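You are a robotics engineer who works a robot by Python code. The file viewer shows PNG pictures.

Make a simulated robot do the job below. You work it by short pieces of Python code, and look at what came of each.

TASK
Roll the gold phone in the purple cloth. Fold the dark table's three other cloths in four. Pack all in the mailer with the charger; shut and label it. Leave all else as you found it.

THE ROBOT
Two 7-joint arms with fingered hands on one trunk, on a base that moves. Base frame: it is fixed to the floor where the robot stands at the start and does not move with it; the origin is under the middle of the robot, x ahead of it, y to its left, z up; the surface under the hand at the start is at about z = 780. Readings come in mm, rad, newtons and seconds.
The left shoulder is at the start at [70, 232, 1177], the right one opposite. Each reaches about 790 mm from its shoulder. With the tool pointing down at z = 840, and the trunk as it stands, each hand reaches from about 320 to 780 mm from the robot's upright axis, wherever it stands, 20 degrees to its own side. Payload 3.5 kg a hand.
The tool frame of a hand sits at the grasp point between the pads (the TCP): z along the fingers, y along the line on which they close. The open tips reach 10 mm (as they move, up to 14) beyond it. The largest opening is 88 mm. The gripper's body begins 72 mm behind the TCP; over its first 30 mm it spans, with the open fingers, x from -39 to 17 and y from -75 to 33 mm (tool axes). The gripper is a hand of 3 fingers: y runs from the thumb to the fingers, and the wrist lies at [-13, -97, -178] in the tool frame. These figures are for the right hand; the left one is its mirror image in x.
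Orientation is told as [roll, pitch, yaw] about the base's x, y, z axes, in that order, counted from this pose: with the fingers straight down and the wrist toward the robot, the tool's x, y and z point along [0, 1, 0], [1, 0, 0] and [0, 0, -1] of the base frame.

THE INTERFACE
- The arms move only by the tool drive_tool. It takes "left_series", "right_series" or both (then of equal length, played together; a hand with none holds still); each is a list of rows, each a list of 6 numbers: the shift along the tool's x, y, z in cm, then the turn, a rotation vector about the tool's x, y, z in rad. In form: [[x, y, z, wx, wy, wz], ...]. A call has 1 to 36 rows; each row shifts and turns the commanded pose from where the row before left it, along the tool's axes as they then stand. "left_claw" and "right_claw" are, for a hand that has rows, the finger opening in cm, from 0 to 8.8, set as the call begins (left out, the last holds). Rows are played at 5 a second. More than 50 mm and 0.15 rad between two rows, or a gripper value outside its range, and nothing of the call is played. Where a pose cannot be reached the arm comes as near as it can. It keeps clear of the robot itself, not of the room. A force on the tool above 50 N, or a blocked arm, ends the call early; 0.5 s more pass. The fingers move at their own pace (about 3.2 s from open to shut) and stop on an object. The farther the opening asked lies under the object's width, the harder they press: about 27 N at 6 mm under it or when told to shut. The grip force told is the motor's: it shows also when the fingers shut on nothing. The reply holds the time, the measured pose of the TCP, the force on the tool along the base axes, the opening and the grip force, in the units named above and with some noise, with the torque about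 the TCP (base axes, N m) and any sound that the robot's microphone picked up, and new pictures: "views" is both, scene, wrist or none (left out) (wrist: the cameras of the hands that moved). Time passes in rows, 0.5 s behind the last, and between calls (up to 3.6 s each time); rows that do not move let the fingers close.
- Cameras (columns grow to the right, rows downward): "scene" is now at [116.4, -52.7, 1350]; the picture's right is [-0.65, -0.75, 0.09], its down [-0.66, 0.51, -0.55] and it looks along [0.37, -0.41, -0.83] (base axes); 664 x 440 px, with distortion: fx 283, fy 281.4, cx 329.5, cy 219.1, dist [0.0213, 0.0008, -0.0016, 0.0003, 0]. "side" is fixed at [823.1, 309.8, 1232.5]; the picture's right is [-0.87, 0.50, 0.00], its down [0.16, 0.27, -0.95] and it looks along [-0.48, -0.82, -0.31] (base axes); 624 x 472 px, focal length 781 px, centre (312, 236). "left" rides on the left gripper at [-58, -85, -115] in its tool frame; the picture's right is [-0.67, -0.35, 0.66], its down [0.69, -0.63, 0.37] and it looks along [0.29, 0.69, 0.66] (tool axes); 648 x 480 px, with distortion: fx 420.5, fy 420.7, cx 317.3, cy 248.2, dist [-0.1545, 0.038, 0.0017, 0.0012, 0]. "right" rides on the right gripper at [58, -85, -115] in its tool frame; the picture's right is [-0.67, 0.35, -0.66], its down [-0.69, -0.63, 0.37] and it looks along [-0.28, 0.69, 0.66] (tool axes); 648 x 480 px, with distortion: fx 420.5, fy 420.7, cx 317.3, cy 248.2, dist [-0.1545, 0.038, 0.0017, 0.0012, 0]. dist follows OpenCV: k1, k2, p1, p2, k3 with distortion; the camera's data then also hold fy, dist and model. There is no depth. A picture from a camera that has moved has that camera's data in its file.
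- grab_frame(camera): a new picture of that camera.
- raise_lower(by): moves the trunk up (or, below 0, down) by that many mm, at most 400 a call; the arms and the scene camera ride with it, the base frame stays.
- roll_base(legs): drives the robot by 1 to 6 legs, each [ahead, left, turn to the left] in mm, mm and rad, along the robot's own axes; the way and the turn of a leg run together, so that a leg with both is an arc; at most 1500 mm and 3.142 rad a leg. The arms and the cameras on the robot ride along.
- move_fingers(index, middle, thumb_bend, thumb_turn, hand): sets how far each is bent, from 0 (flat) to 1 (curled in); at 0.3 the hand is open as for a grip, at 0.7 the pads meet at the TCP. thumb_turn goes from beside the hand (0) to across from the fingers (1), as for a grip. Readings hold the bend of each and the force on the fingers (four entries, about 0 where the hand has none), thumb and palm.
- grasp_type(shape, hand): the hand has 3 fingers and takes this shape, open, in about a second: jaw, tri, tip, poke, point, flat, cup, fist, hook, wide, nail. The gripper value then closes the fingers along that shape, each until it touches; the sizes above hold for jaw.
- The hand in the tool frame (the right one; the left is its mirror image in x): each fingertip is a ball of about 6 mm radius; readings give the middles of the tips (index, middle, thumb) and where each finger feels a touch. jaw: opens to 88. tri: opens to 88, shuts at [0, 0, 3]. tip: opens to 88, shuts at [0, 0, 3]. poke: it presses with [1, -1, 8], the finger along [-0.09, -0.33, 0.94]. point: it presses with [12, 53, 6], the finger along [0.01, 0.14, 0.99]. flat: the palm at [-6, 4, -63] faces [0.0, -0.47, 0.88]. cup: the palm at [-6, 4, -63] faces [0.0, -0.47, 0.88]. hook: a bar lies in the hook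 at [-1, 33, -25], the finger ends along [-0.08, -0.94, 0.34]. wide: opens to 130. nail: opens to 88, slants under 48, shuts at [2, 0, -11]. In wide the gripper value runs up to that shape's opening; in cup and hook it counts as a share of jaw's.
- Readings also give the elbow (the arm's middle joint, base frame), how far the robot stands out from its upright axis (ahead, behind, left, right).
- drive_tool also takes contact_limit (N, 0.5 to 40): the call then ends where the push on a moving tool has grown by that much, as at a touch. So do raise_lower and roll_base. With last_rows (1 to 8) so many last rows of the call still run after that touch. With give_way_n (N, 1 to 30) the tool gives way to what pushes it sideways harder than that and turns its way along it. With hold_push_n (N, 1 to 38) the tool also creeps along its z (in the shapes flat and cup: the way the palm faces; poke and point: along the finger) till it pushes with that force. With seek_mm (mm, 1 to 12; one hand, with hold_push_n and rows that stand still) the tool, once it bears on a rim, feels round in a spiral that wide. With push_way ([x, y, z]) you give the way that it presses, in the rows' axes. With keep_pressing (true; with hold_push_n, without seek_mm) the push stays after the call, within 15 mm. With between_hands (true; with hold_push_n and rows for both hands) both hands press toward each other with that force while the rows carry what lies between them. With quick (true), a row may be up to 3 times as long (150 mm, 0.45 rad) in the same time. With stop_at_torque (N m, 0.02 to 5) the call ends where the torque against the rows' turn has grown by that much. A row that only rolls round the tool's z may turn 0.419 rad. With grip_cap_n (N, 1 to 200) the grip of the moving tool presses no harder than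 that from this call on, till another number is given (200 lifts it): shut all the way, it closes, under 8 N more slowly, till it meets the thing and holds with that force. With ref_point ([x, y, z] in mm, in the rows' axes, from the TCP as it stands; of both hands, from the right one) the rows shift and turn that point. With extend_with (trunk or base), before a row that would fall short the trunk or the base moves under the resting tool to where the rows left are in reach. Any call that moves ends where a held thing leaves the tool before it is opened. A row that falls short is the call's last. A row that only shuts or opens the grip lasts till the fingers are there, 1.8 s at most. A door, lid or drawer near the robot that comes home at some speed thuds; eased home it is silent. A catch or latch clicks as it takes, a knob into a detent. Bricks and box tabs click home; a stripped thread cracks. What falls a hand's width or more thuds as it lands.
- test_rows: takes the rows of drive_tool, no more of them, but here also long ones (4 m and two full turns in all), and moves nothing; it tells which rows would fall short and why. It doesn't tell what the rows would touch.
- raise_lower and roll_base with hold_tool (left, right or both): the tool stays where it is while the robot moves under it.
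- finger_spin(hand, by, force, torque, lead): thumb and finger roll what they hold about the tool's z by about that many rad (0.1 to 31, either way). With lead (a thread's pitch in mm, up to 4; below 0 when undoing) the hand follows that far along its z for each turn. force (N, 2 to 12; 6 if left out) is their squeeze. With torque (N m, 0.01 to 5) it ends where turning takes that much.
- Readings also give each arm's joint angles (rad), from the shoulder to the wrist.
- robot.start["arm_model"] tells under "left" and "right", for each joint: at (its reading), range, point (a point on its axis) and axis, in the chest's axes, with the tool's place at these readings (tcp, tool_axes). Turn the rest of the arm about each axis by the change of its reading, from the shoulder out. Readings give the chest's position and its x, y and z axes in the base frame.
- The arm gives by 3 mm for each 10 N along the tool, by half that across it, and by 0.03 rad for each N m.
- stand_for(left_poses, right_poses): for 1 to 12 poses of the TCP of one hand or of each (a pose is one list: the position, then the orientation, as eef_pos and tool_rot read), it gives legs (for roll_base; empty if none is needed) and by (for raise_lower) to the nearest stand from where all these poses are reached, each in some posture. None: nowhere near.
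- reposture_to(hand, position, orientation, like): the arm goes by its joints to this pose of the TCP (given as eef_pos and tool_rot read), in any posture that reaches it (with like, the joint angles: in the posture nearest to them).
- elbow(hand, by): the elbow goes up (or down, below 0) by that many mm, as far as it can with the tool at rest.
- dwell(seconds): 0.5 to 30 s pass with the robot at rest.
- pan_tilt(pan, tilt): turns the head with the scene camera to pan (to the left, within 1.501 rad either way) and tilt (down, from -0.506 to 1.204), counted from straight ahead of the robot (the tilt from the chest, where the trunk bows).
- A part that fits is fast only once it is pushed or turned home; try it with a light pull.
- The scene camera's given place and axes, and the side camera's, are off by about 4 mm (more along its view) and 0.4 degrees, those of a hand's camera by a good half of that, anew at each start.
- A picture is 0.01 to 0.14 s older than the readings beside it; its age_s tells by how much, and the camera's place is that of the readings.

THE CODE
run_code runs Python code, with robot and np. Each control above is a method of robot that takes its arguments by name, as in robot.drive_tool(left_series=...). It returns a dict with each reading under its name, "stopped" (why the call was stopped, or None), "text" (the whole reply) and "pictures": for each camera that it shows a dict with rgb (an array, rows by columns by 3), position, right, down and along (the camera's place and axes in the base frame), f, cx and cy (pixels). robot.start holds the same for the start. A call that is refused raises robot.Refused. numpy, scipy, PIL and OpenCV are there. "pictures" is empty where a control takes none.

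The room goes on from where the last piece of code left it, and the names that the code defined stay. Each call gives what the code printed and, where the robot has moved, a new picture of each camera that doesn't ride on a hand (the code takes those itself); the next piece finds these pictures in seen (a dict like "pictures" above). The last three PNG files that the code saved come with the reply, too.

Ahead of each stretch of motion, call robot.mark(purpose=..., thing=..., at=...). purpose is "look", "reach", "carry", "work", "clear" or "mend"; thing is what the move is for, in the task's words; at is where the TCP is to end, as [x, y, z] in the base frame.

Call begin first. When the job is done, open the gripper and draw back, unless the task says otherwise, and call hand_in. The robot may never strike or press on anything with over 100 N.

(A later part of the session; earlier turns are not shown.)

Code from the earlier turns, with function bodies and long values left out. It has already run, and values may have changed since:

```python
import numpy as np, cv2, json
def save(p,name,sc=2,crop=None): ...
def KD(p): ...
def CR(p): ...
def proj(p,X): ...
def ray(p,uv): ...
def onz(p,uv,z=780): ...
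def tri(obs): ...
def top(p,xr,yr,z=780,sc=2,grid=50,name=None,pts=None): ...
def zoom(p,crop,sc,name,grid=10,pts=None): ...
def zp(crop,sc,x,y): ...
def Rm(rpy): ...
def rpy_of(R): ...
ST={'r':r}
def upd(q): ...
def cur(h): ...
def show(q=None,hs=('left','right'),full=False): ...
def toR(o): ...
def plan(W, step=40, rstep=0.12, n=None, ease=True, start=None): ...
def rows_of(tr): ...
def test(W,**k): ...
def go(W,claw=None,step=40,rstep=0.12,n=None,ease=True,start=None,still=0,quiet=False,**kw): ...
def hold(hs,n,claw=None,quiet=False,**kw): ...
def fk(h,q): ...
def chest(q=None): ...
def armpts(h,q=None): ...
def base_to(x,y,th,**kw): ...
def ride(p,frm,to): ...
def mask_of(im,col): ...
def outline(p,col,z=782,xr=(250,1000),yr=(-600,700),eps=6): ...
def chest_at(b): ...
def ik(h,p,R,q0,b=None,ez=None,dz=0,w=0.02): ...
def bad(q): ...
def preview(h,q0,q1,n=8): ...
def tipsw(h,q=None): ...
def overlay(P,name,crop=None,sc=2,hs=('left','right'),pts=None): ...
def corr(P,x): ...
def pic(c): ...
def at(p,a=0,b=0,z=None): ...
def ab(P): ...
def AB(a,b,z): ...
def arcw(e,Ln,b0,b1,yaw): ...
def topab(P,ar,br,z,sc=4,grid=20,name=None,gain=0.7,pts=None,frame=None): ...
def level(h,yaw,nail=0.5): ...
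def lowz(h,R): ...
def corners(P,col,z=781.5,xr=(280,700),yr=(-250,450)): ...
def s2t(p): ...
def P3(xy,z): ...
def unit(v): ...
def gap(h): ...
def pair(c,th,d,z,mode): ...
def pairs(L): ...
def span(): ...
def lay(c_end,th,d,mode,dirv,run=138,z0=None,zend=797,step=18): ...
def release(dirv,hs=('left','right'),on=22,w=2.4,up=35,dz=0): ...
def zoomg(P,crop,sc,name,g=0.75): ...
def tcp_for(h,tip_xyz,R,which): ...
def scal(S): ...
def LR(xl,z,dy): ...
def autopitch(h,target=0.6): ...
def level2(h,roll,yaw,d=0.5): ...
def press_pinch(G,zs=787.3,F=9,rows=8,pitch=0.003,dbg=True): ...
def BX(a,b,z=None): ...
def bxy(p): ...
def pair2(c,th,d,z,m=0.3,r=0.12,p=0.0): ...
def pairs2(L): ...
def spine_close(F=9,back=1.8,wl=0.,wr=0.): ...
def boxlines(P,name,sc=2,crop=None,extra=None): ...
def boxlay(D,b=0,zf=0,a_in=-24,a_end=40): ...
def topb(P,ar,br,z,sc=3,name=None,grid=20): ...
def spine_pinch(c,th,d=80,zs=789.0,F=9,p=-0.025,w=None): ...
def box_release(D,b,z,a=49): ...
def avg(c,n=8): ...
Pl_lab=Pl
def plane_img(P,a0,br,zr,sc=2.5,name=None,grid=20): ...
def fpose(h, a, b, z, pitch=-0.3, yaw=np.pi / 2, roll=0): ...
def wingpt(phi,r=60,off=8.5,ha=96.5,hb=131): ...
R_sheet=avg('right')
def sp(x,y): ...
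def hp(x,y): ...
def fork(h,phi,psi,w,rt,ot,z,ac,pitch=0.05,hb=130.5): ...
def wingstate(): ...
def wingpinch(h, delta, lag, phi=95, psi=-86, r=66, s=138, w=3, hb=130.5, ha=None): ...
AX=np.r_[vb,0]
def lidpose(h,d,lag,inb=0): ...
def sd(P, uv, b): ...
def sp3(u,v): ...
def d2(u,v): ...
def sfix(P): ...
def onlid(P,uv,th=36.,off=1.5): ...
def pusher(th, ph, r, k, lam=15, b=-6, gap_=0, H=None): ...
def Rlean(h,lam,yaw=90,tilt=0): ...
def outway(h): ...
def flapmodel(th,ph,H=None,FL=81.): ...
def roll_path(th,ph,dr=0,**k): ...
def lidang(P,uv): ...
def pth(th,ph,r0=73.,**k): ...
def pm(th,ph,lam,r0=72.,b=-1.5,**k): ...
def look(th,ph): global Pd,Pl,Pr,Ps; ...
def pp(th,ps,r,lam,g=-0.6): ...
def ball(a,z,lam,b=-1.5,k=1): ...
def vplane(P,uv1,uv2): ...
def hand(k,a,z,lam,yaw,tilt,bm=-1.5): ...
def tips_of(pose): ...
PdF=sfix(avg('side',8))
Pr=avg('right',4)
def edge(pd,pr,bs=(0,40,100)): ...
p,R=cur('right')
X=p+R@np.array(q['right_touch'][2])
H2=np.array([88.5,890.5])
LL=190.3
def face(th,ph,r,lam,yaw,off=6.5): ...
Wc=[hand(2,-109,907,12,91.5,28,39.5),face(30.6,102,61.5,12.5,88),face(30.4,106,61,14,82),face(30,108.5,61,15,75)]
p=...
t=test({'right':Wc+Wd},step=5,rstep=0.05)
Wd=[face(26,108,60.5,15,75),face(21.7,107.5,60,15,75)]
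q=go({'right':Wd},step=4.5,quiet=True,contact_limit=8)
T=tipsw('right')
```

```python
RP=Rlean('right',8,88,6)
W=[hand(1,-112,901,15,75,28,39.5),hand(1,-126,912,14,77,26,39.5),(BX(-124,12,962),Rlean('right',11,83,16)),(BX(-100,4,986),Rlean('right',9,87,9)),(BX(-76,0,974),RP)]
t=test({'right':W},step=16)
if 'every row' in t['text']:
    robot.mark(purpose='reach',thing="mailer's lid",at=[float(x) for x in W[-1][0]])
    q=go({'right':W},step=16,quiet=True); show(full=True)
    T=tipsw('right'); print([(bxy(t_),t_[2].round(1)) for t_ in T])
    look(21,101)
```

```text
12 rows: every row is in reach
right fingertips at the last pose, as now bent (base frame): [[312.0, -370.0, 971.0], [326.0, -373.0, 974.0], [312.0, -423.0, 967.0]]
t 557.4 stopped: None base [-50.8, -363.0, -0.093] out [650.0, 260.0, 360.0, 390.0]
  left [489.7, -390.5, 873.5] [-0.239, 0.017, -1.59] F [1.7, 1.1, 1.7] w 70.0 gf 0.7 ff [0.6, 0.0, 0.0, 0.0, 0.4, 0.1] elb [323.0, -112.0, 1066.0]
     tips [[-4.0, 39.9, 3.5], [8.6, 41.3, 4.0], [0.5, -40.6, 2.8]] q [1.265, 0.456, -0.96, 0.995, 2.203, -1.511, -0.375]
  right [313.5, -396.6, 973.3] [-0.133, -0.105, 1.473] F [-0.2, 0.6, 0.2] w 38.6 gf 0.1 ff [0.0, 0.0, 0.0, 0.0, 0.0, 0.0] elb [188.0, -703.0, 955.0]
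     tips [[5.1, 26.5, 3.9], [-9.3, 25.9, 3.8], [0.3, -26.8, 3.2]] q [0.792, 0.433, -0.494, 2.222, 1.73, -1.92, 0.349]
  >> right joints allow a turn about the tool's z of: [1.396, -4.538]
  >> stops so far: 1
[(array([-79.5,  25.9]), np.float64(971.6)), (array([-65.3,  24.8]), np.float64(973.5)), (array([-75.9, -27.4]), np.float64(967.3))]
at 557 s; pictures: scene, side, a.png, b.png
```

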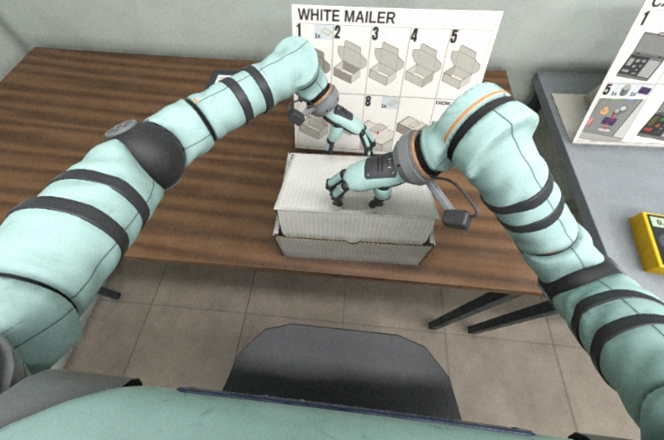

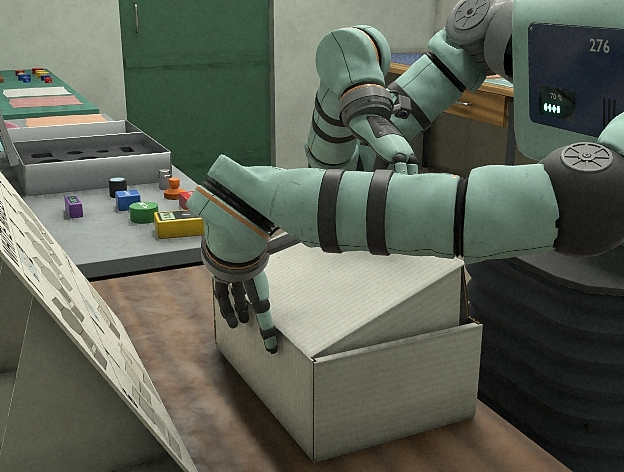

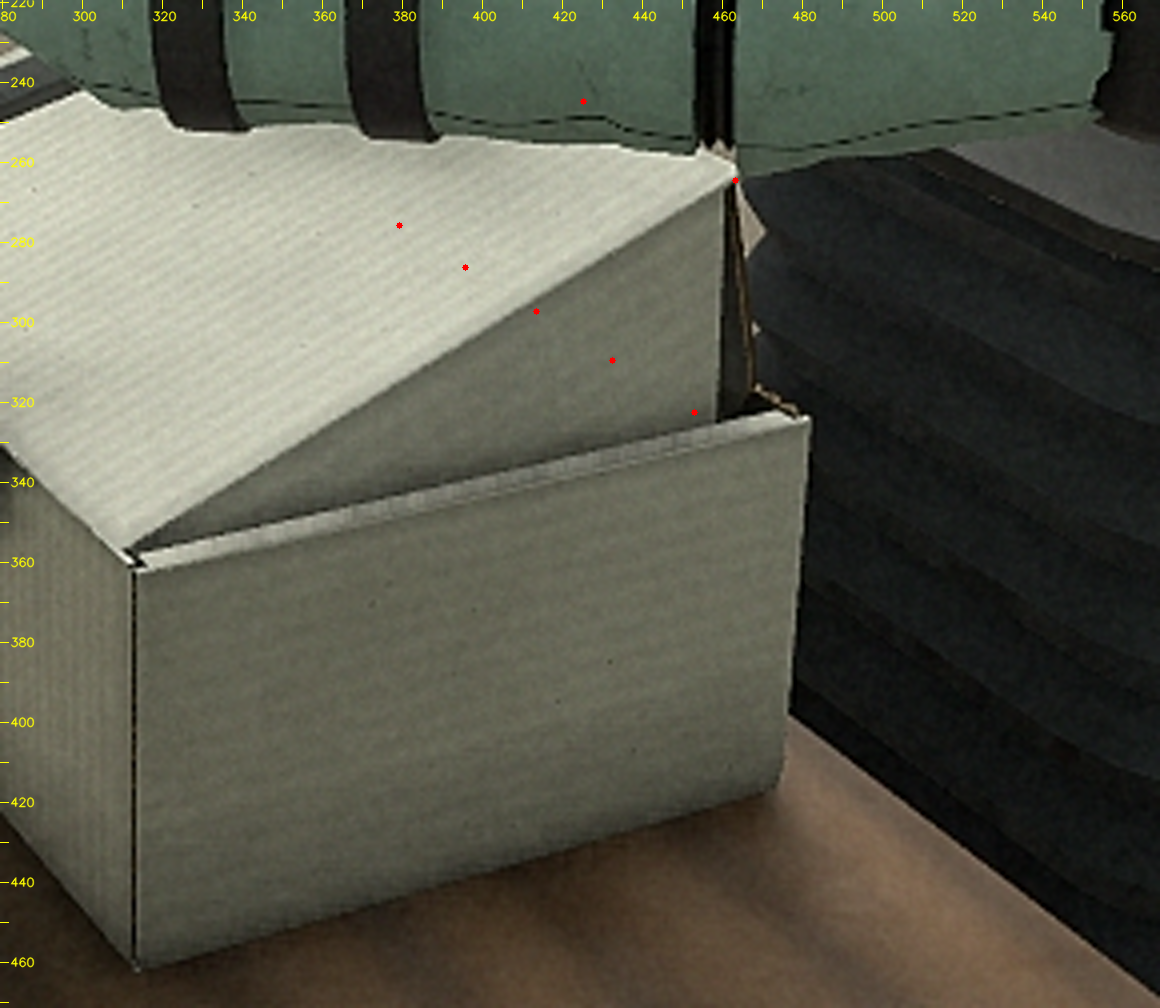

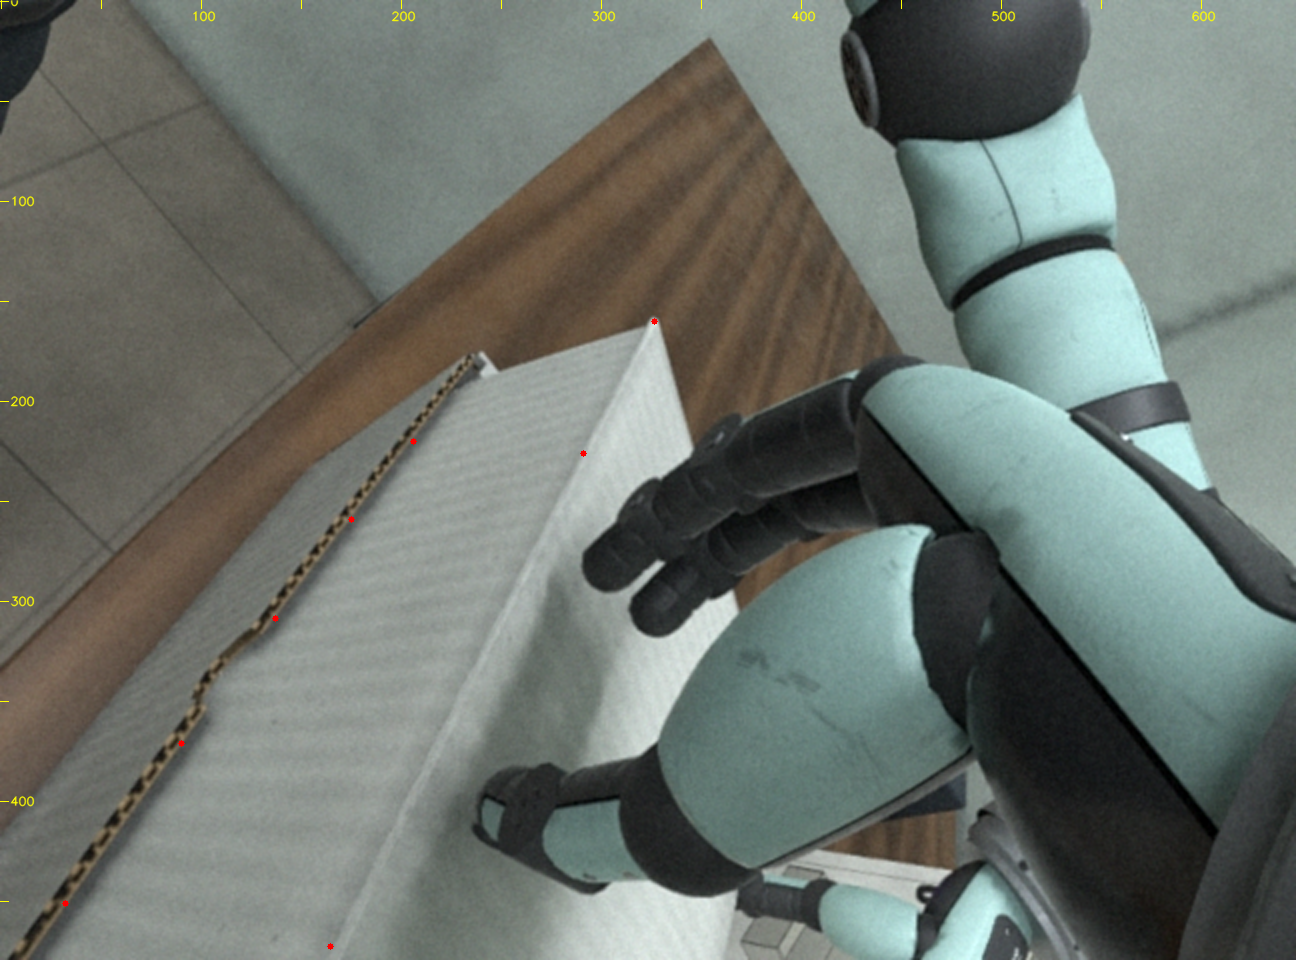

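```python
R1=Rlean('right',3,89,1)
W=[(BX(-76,0,963),Rlean('right',7,88,3)),(BX(-83,0,936),Rlean('right',5,89,1)),(BX(-86,0,915),R1),(BX(-86,0,900.5),R1)]
robot.mark(purpose='work',thing="mailer's lid",at=[float(x) for x in W[-1][0]])
q=go({'right':W},step=7,quiet=True,contact_limit=12); show(full=True)
T=tipsw('right'); print([(bxy(t_),t_[2].round(1)) for t_ in T])
look(0,90)
```

```text
t 560.9 stopped: None base [-50.8, -363.0, -0.093] out [650.0, 260.0, 360.0, 390.0]
  left [489.5, -390.5, 873.4] [-0.239, 0.017, -1.59] F [0.9, 0.9, 1.7] w 70.0 gf 0.7 ff [0.2, 0.1, 0.1, 0.1, 0.0, 0.0] elb [323.0, -112.0, 1066.0]
     tips [[-4.7, 40.2, 3.9], [8.6, 41.3, 4.0], [0.5, -40.6, 2.8]] q [1.265, 0.456, -0.96, 0.993, 2.203, -1.513, -0.375]
  right [302.9, -394.3, 900.6] [-0.054, -0.018, 1.478] F [-0.7, 0.3, 3.4] w 39.8 gf 0.1 ff [0.1, 0.1, 0.0, 0.1, 1.3, 0.0] elb [158.0, -697.0, 928.0]
     tips [[5.6, 25.8, 2.9], [-9.3, 25.9, 3.8], [0.3, -26.8, 3.2]] q [0.677, 0.4, -0.597, 2.133, 1.623, -1.897, 0.248]
  >> right joints allow a turn about the tool's z of: [1.571, -4.363]
  >> stops so far: 1
[(array([-91.3,  26.3]), np.float64(897.9)), (array([-76.4,  26.2]), np.float64(897.8)), (array([-86.8, -26.3]), np.float64(896.9))]
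at 561 s; pictures: scene, side, a.png, b.png
```

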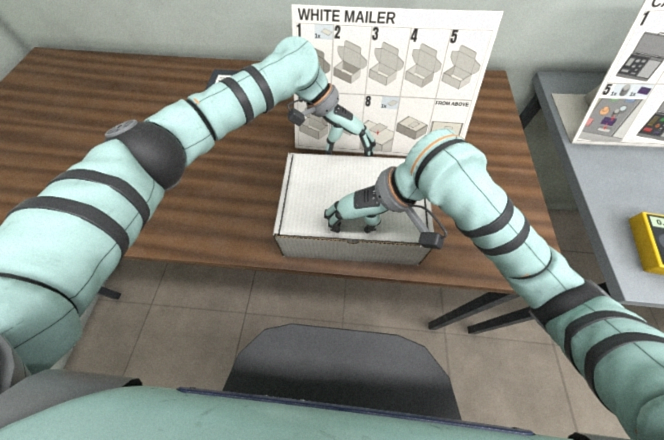

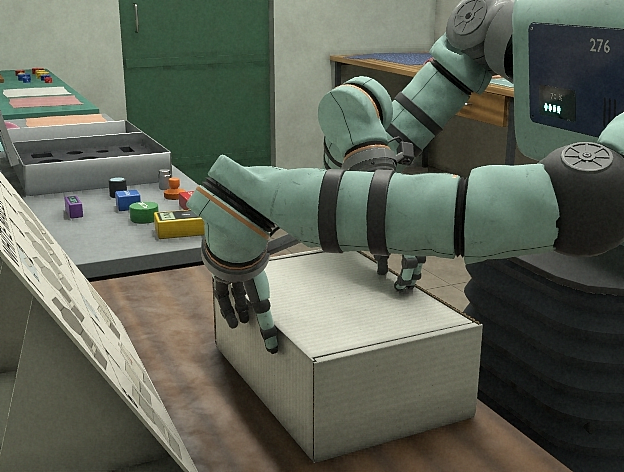

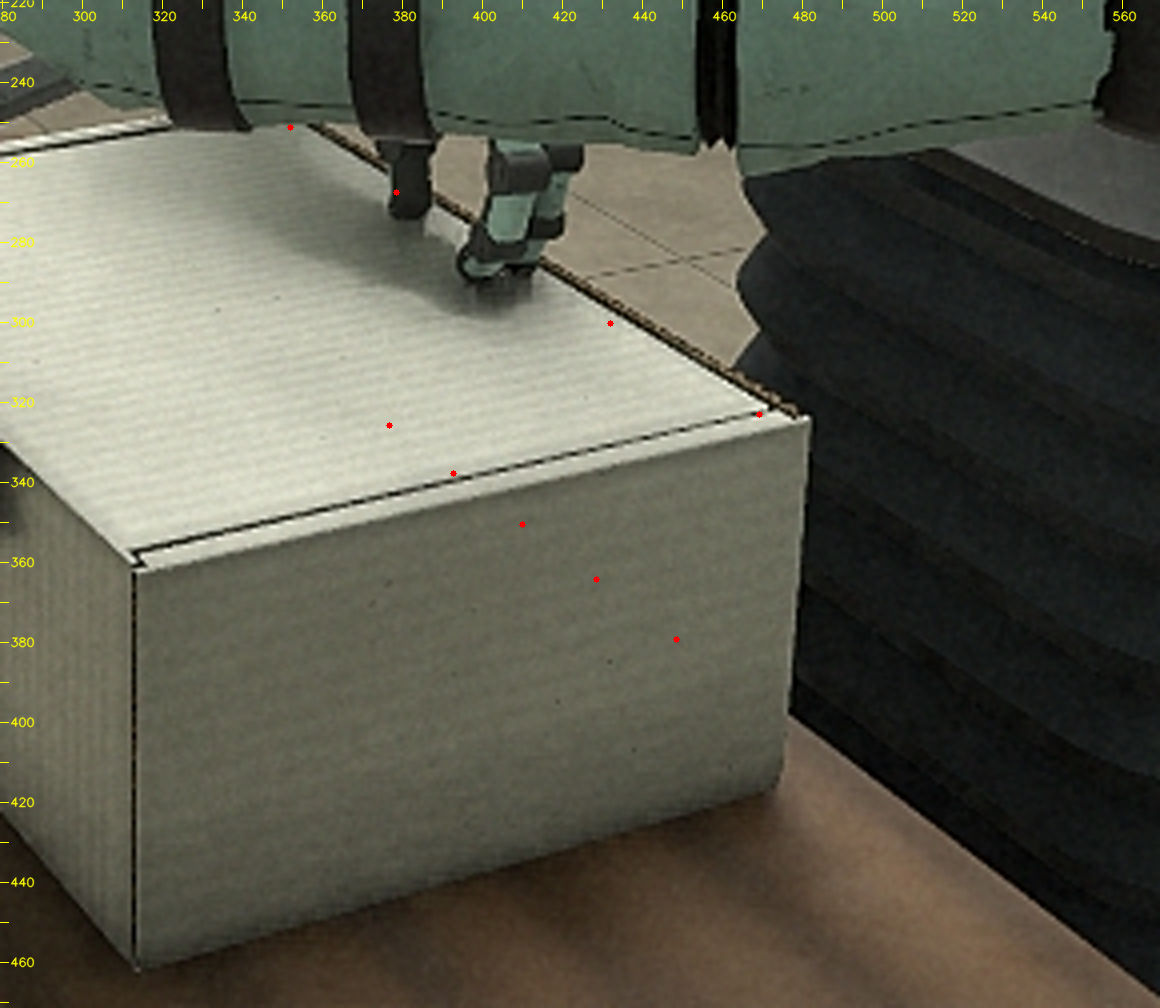

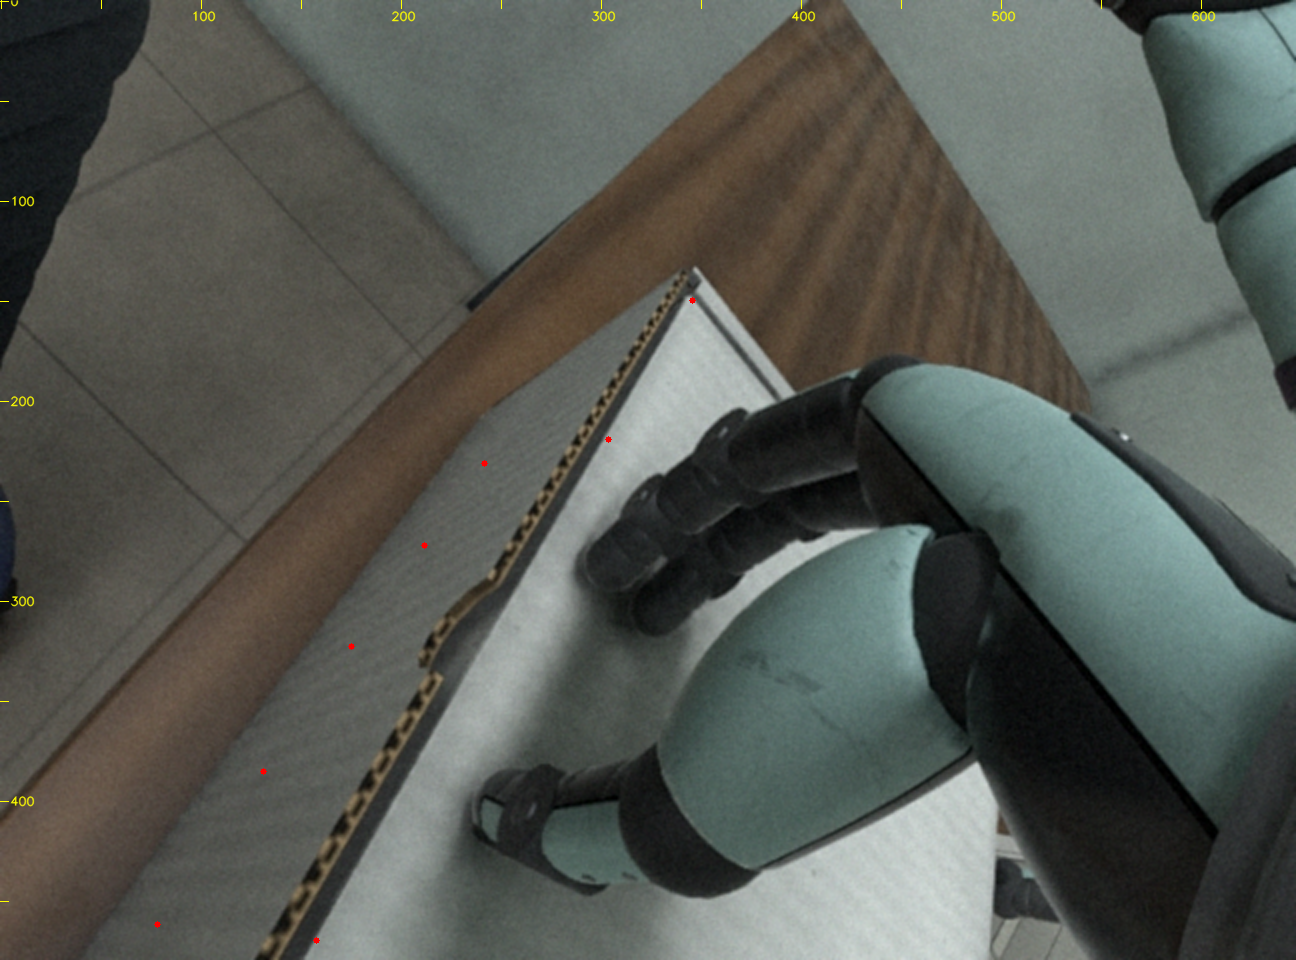

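```python
W=[(BX(-86,0,925),R1)]
robot.mark(purpose='clear',thing="mailer's lid",at=[float(x) for x in W[-1][0]])
q=go({'right':W},n=5,quiet=True); show(full=True)
look(0,90)
```

```text
t 562.2 stopped: None base [-50.8, -363.0, -0.093] out [650.0, 260.0, 360.0, 390.0]
  left [489.6, -390.5, 873.4] [-0.239, 0.017, -1.59] F [1.0, 1.1, 1.8] w 70.0 gf 0.4 ff [0.2, 0.0, 0.1, 0.0, 0.1, 0.1] elb [323.0, -112.0, 1066.0]
     tips [[-4.7, 40.2, 3.9], [8.6, 41.3, 4.0], [0.5, -40.6, 2.8]] q [1.265, 0.454, -0.96, 0.991, 2.203, -1.511, -0.377]
  right [303.2, -395.0, 924.5] [-0.054, -0.018, 1.478] F [-0.3, -0.8, -0.5] w 38.8 gf 0.0 ff [0.0, 0.0, 0.0, 0.0, 0.0, 0.0] elb [174.0, -700.0, 942.1]
     tips [[4.8, 25.5, 4.0], [-9.3, 25.9, 3.8], [0.3, -26.8, 3.2]] q [0.738, 0.419, -0.583, 2.157, 1.691, -1.93, 0.325]
  >> right joints allow a turn about the tool's z of: [1.571, -4.538]
  >> stops so far: 1
at 562 s; pictures: scene, side, a.png, b.png
```

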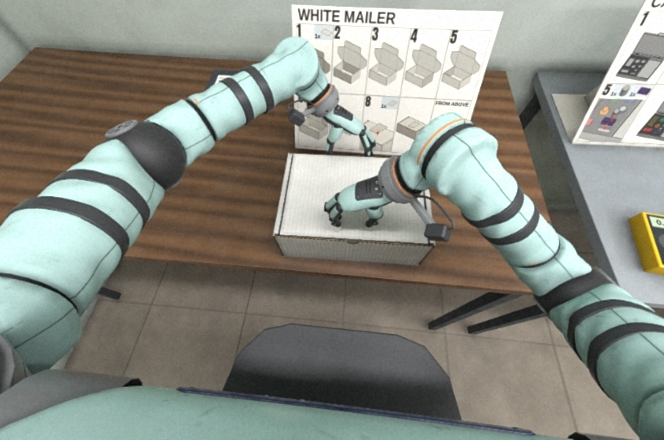

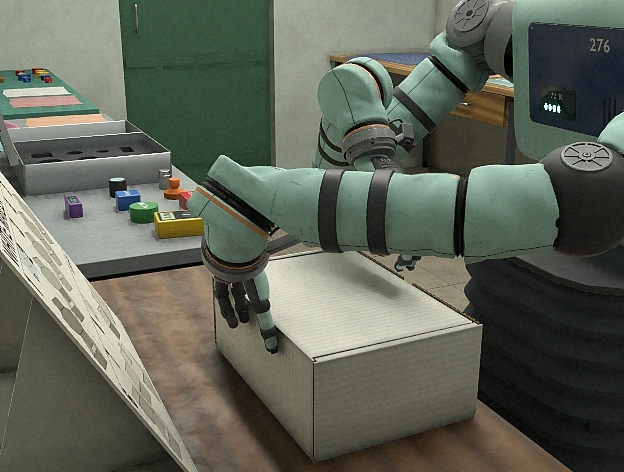

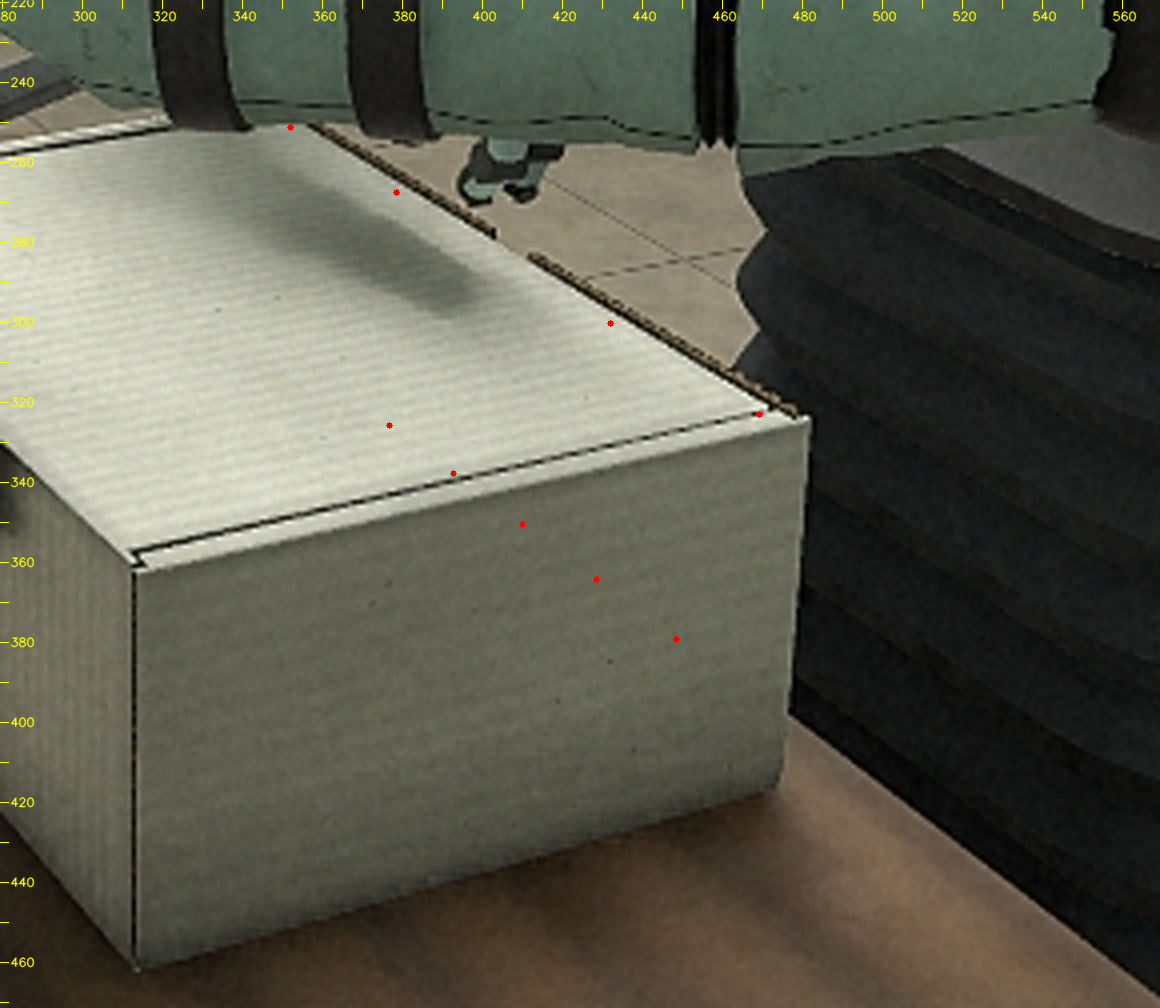

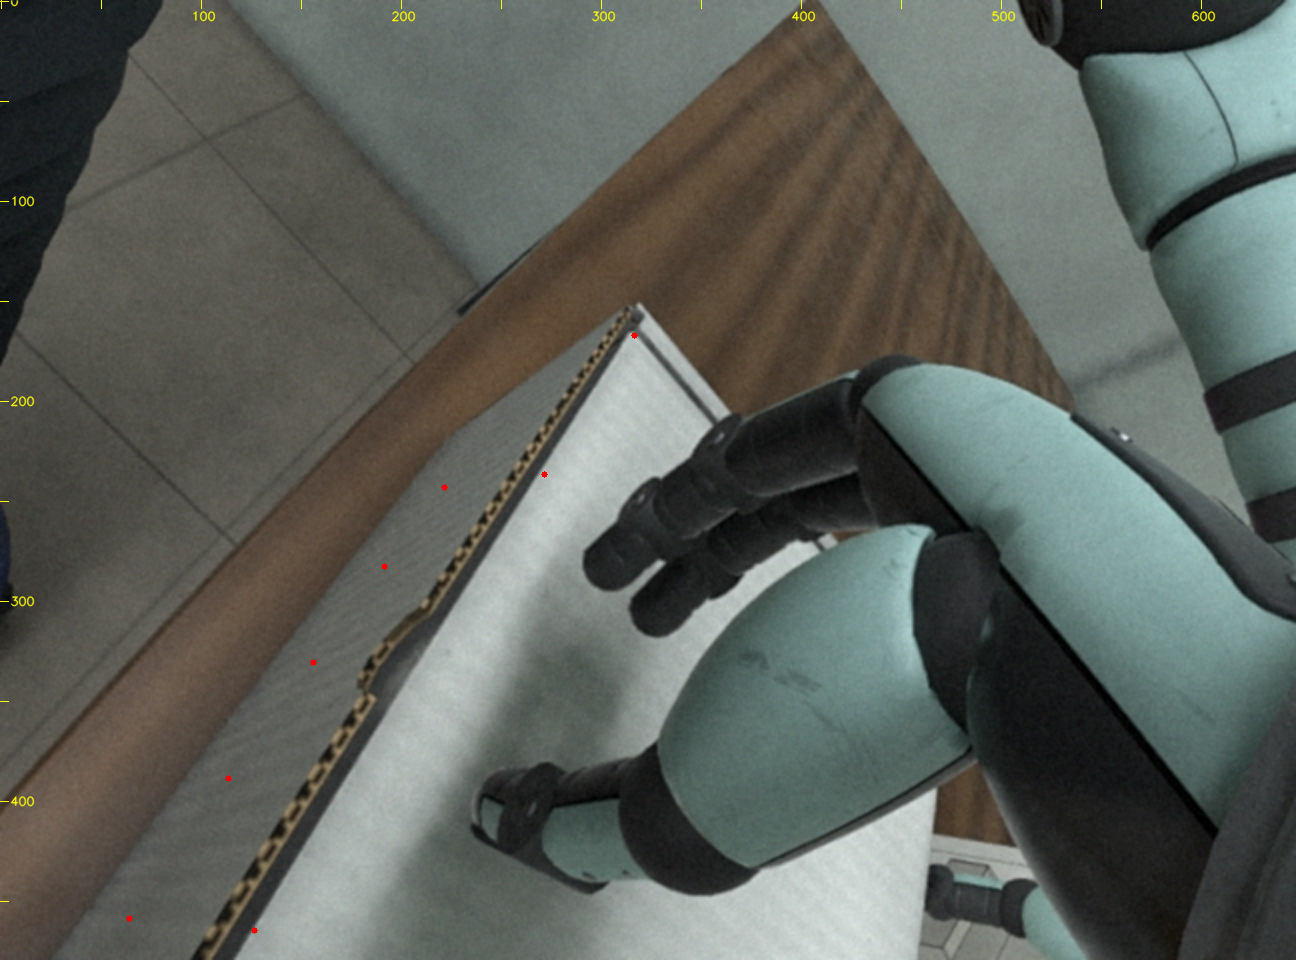

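```python
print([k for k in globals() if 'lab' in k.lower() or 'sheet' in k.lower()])
print(Pl_lab['position'].round(),Pl_lab['along'].round(2))
LB=[(684,-33,858),(797,-43,858),(791,-120,858),(678,-109,858)]
uv=proj(Pl_lab,LB); print(uv)
save(Pl_lab,'a.png',2)
save(R_sheet,'b.png',2)
print(proj(pic('side'),LB))
```

```text
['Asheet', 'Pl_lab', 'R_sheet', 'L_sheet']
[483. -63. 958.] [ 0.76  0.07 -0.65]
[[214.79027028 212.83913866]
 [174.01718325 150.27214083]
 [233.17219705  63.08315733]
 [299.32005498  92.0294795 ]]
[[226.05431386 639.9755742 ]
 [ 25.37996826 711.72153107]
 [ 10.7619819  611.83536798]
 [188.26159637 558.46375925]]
at 562 s; pictures: a.png, b.png
```

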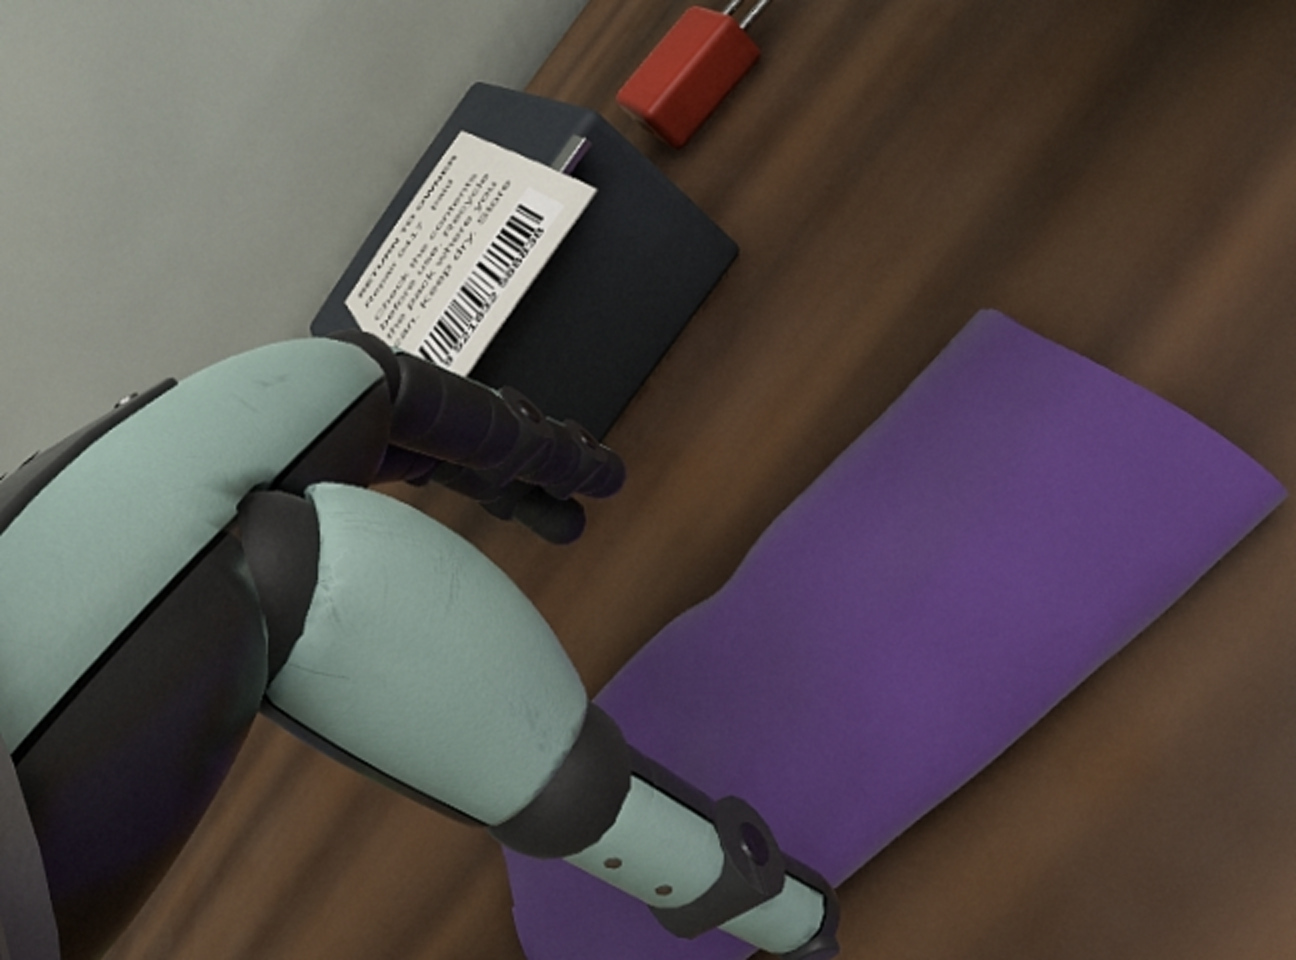

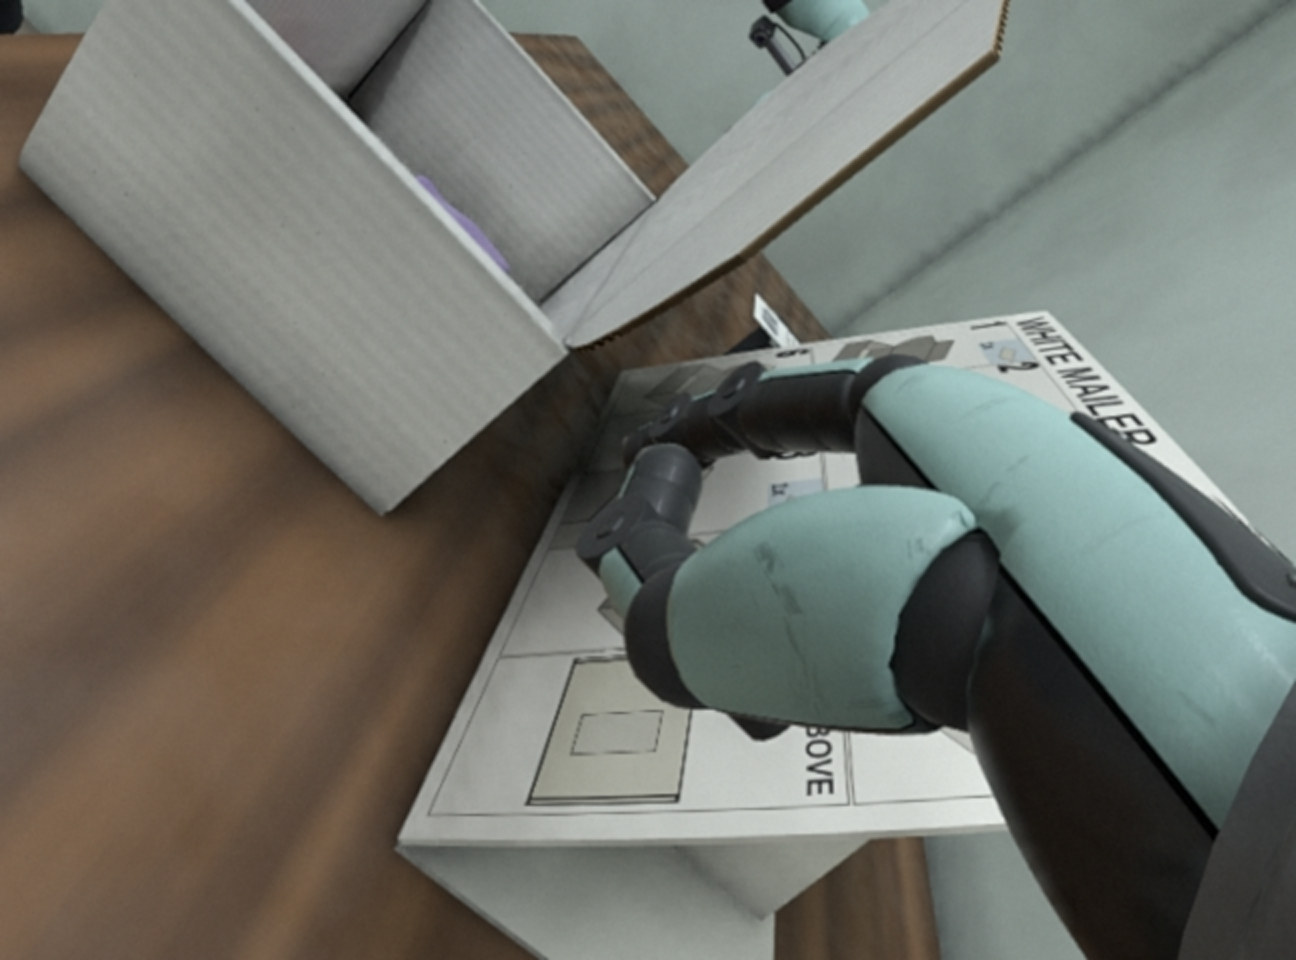

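```python
LYAW=-0.088; ul=np.array([np.cos(LYAW),np.sin(LYAW),0]); vl=np.array([-np.sin(LYAW),np.cos(LYAW),0])
def Rlab(p,yaw=LYAW): return Rm((0,-np.radians(90-p),yaw))
print(Rlab(35).round(2))
NE=np.array([681.,-71,858])
G=NE+14*ul+[0,0,2]
WL=[(BX(108,22,915),Rlean('left',-12,86)),(BX(108,90,960),Rlean('left',-4,75)),(np.array([535.,-190,965]),Rm((0,-0.3,-0.75))),(np.array([590.,-90,915]),Rm((0,-0.72,-0.25))),(G-62*ul+[0,0,8],Rlab(37))]
WRr=[(BX(-84,-10,945),R1),(BX(-75,-60,975),Rlean('right',3,85)),(BX(-60,-120,990),Rlean('right',3,78)),(BX(-50,-150,995),Rlean('right',3,72)),(BX(-46,-160,995),Rlean('right',3,70))]
t=test({'left':WL+[(G,Rlab(37))],'right':WRr+WRr[-1:]},step=40)
q0=ST['r']['left_joint angles']
for p,R in WL+[(G,Rlab(37))]:
    o=ik('left',p,R,q0); q0=o['q']; print(o)
```

```text
[[ 0.09  0.57  0.82]
 [ 1.   -0.05 -0.07]
 [ 0.    0.82 -0.57]]
22 rows: every row is in reach
left fingertips at the last pose, as now bent (base frame): [[721.0, -80.0, 889.0], [723.0, -66.0, 890.0], [673.0, -70.0, 826.0]]
right fingertips at the last pose, as now bent (base frame): [[338.0, -531.0, 991.0], [350.0, -537.0, 992.0], [320.0, -582.0, 992.0]]
{'q': array([ 1.32,  0.49, -0.95,  1.02,  2.23, -1.54, -0.32]), 'err': 0.0, 'rerr': 0.0, 'elb': array([ 331., -106., 1086.]), 'wr': array([ 548., -294., 1088.]), 'mg': np.float64(0.63), 'j': 5}
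{'q': array([ 1.26,  0.79, -0.9 ,  1.43,  2.07, -1.41, -0.09]), 'err': 0.0, 'rerr': 0.0, 'elb': array([ 314.,  -17., 1103.]), 'wr': array([ 511., -223., 1138.]), 'mg': np.float64(0.8), 'j': 5}
{'q': array([ 0.76,  1.09, -0.52,  1.81,  1.49, -0.95,  0.28]), 'err': 0.0, 'rerr': 0.0, 'elb': array([ 216.,   95., 1061.]), 'wr': array([ 438.,  -82., 1106.]), 'mg': np.float64(0.71), 'j': 4}
{'q': array([ 0.34,  0.63, -0.03,  1.71,  0.7 , -0.58,  0.25]), 'err': 0.0, 'rerr': 0.0, 'elb': array([136.,  36., 923.]), 'wr': array([409., -31., 985.]), 'mg': np.float64(0.8), 'j': 4}
{'q': array([ 0.4 ,  0.41,  0.05,  1.38,  0.43, -0.11,  0.02]), 'err': 0.0, 'rerr': 0.0, 'elb': array([148., -23., 897.]), 'wr': array([435., -36., 898.]), 'mg': np.float64(0.81), 'j': 2}
{'q': array([ 0.63,  0.46, -0.07,  1.  ,  0.41,  0.08,  0.03]), 'err': 0.0, 'rerr': 0.0, 'elb': array([213., -31., 934.]), 'wr': array([497., -42., 890.]), 'mg': np.float64(0.86), 'j': 2}
at 562 s; pictures: scene, side
```

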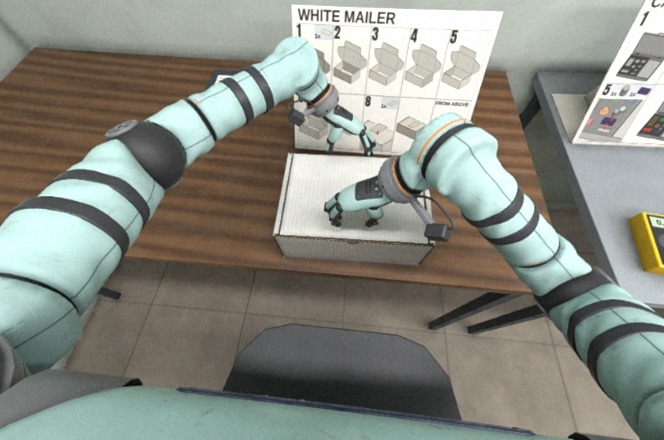

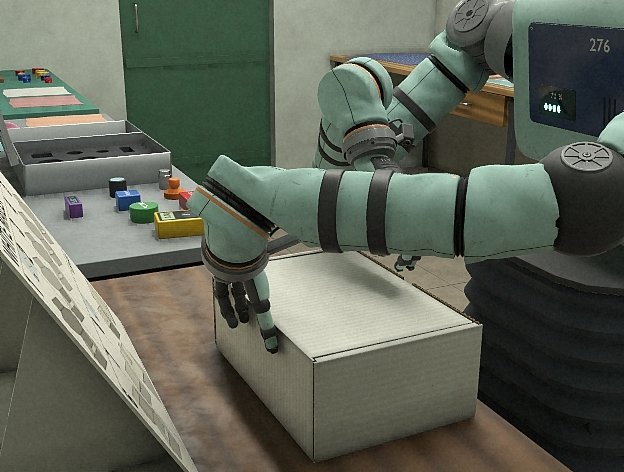

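```python
robot.mark(purpose='reach',thing="label",at=[float(x) for x in G])
q=go({'left':WL,'right':WRr},step=36,claw={'left':3.4},quiet=True); show(full=True)
Pl=avg('left',4); Ps=scal(avg('scene',8))
zoom(Pl,(0,100,648,480),2,'a.png',grid=50,pts=LB)
zoom(Ps,(180,55,290,145),9,'b.png',pts=LB)
```

```text
t 563.0 stopped: stopped in row 3 (left hand): the held thing left the tool; the commanded pose is now the measured one base [-50.8, -363.0, -0.093] out [650.0, 260.0, 370.0, 400.0]
  left [496.8, -387.3, 909.0] [-0.208, 0.018, -1.571] F [0.6, -1.7, 0.6] w 34.8 gf 0.1 ff [0.1, 0.0, 0.0, 0.0, 0.0, 0.0] elb [329.0, -100.0, 1087.0]
     tips [[-5.1, 23.2, 3.6], [8.5, 24.8, 2.9], [0.3, -23.0, 1.8]] q [1.319, 0.515, -0.981, 1.063, 2.229, -1.501, -0.319]
  right [303.9, -403.4, 941.7] [-0.045, -0.017, 1.47] F [-1.1, 0.6, 0.2] w 38.8 gf 0.0 ff [0.0, 0.0, 0.0, 0.0, 0.0, 0.1] elb [184.0, -710.0, 955.0]
     tips [[4.8, 25.5, 4.0], [-9.3, 25.9, 3.8], [0.3, -26.8, 3.2]] q [0.78, 0.461, -0.564, 2.175, 1.759, -1.936, 0.374]
  >> left joints allow a turn about the tool's z of: [0.524, -2.967]
  >> right joints allow a turn about the tool's z of: [1.222, -4.538]
  >> stops so far: 1
  >> stopped in row 3 (left hand): the held thing left the tool; the commanded pose is now the measured one
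at 563 s; pictures: scene, side, a.png, b.png
```

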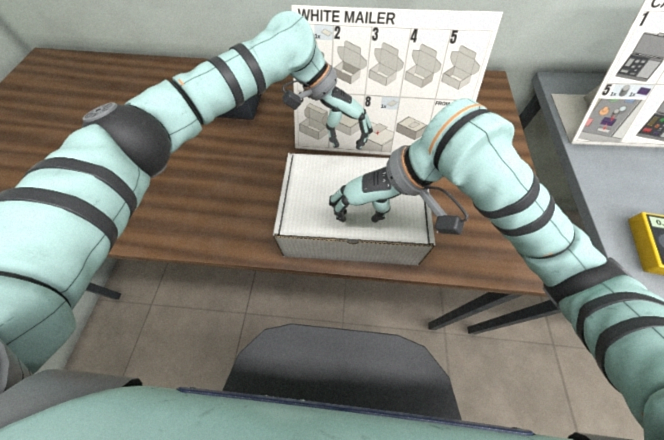

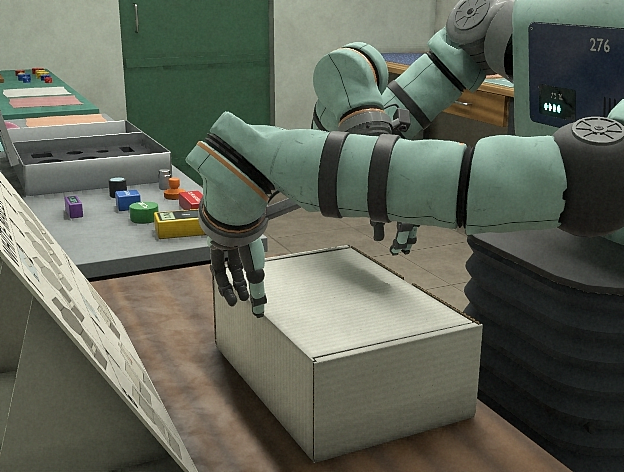

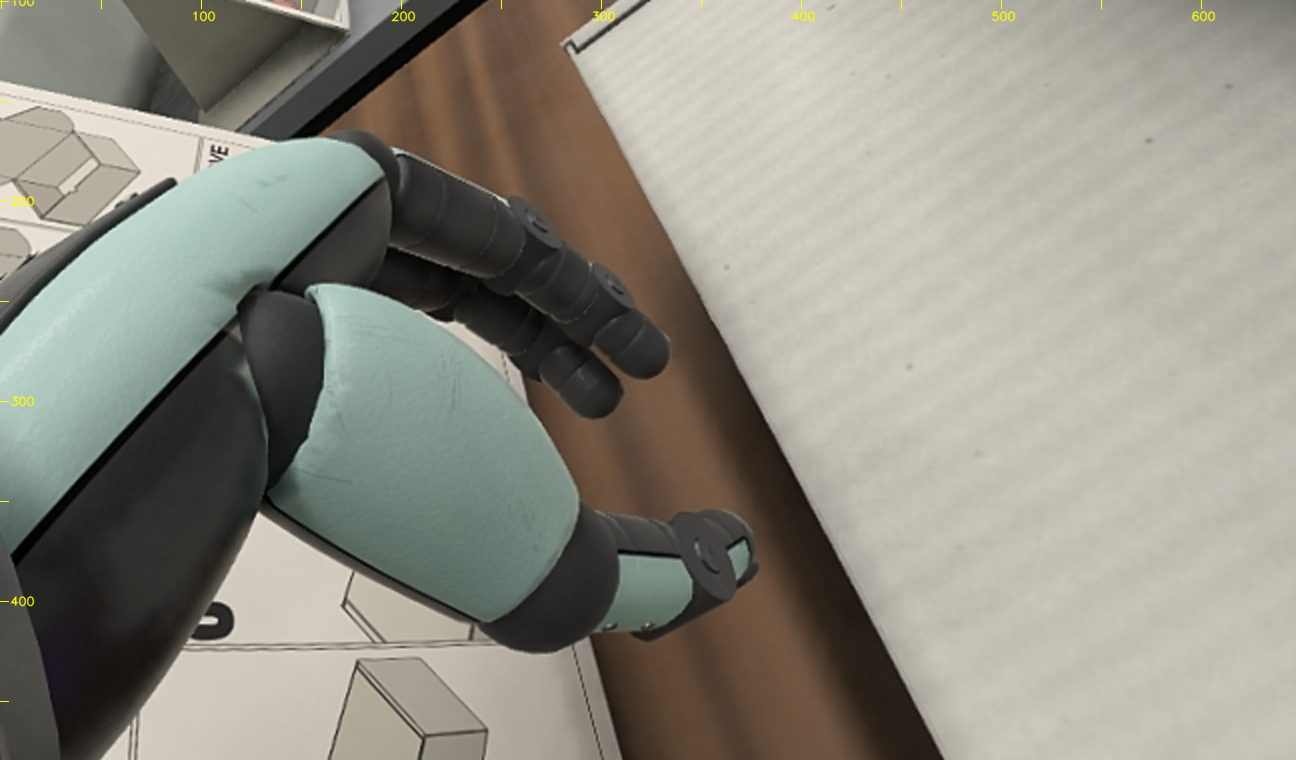

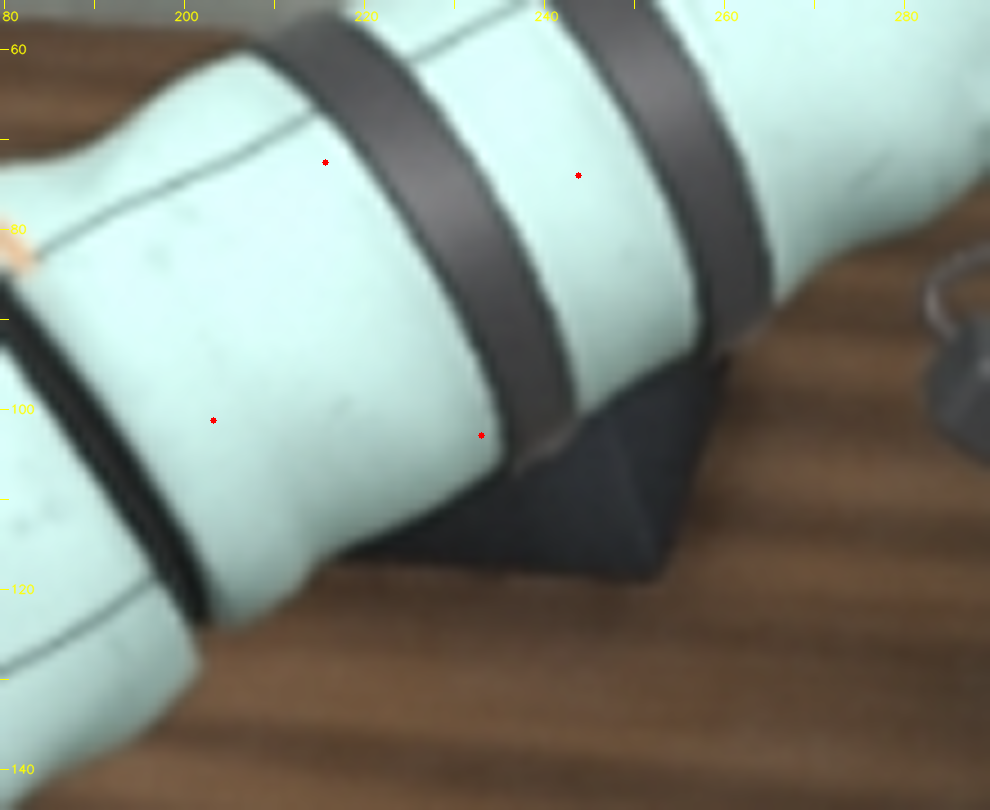

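```python
q=go({'left':WL[1:],'right':WRr[1:]},step=36,quiet=True); show(full=True)
Pl=avg('left',4); Ps=scal(avg('scene',8))
zoom(Pl,(0,100,648,480),2,'a.png',grid=50,pts=LB)
zoom(Ps,(180,55,290,145),9,'b.png',pts=LB)
```

```text
t 568.0 stopped: None base [-50.8, -363.0, -0.093] out [680.0, 260.0, 430.0, 520.0]
  left [633.8, -67.1, 867.8] [0.0, -0.923, -0.087] F [1.2, 1.9, 1.6] w 35.2 gf 0.1 ff [0.0, 0.0, 0.0, 0.0, 0.1, 0.1] elb [147.0, -12.0, 903.0]
     tips [[-5.1, 23.2, 3.6], [10.0, 22.9, 3.4], [-0.4, -23.3, 1.7]] q [0.393, 0.459, -0.003, 1.386, -0.009, -0.105, 0.513]
  right [330.5, -556.8, 994.4] [-0.051, -0.021, 1.148] F [-4.6, 1.1, 1.6] w 38.8 gf 0.1 ff [0.0, 0.0, 0.0, 0.0, 0.0, 0.0] elb [131.0, -819.0, 1004.0]
     tips [[4.8, 25.5, 4.0], [-9.3, 25.9, 3.8], [0.3, -26.8, 3.2]] q [0.663, 0.855, -0.187, 2.244, 2.004, -1.904, 0.414]
  >> left joints allow a turn about the tool's z of: [4.887, -0.698]
  >> right joints allow a turn about the tool's z of: [1.047, -1.396]
  >> stops so far: 1
at 568 s; pictures: scene, side, a.png, b.png
```

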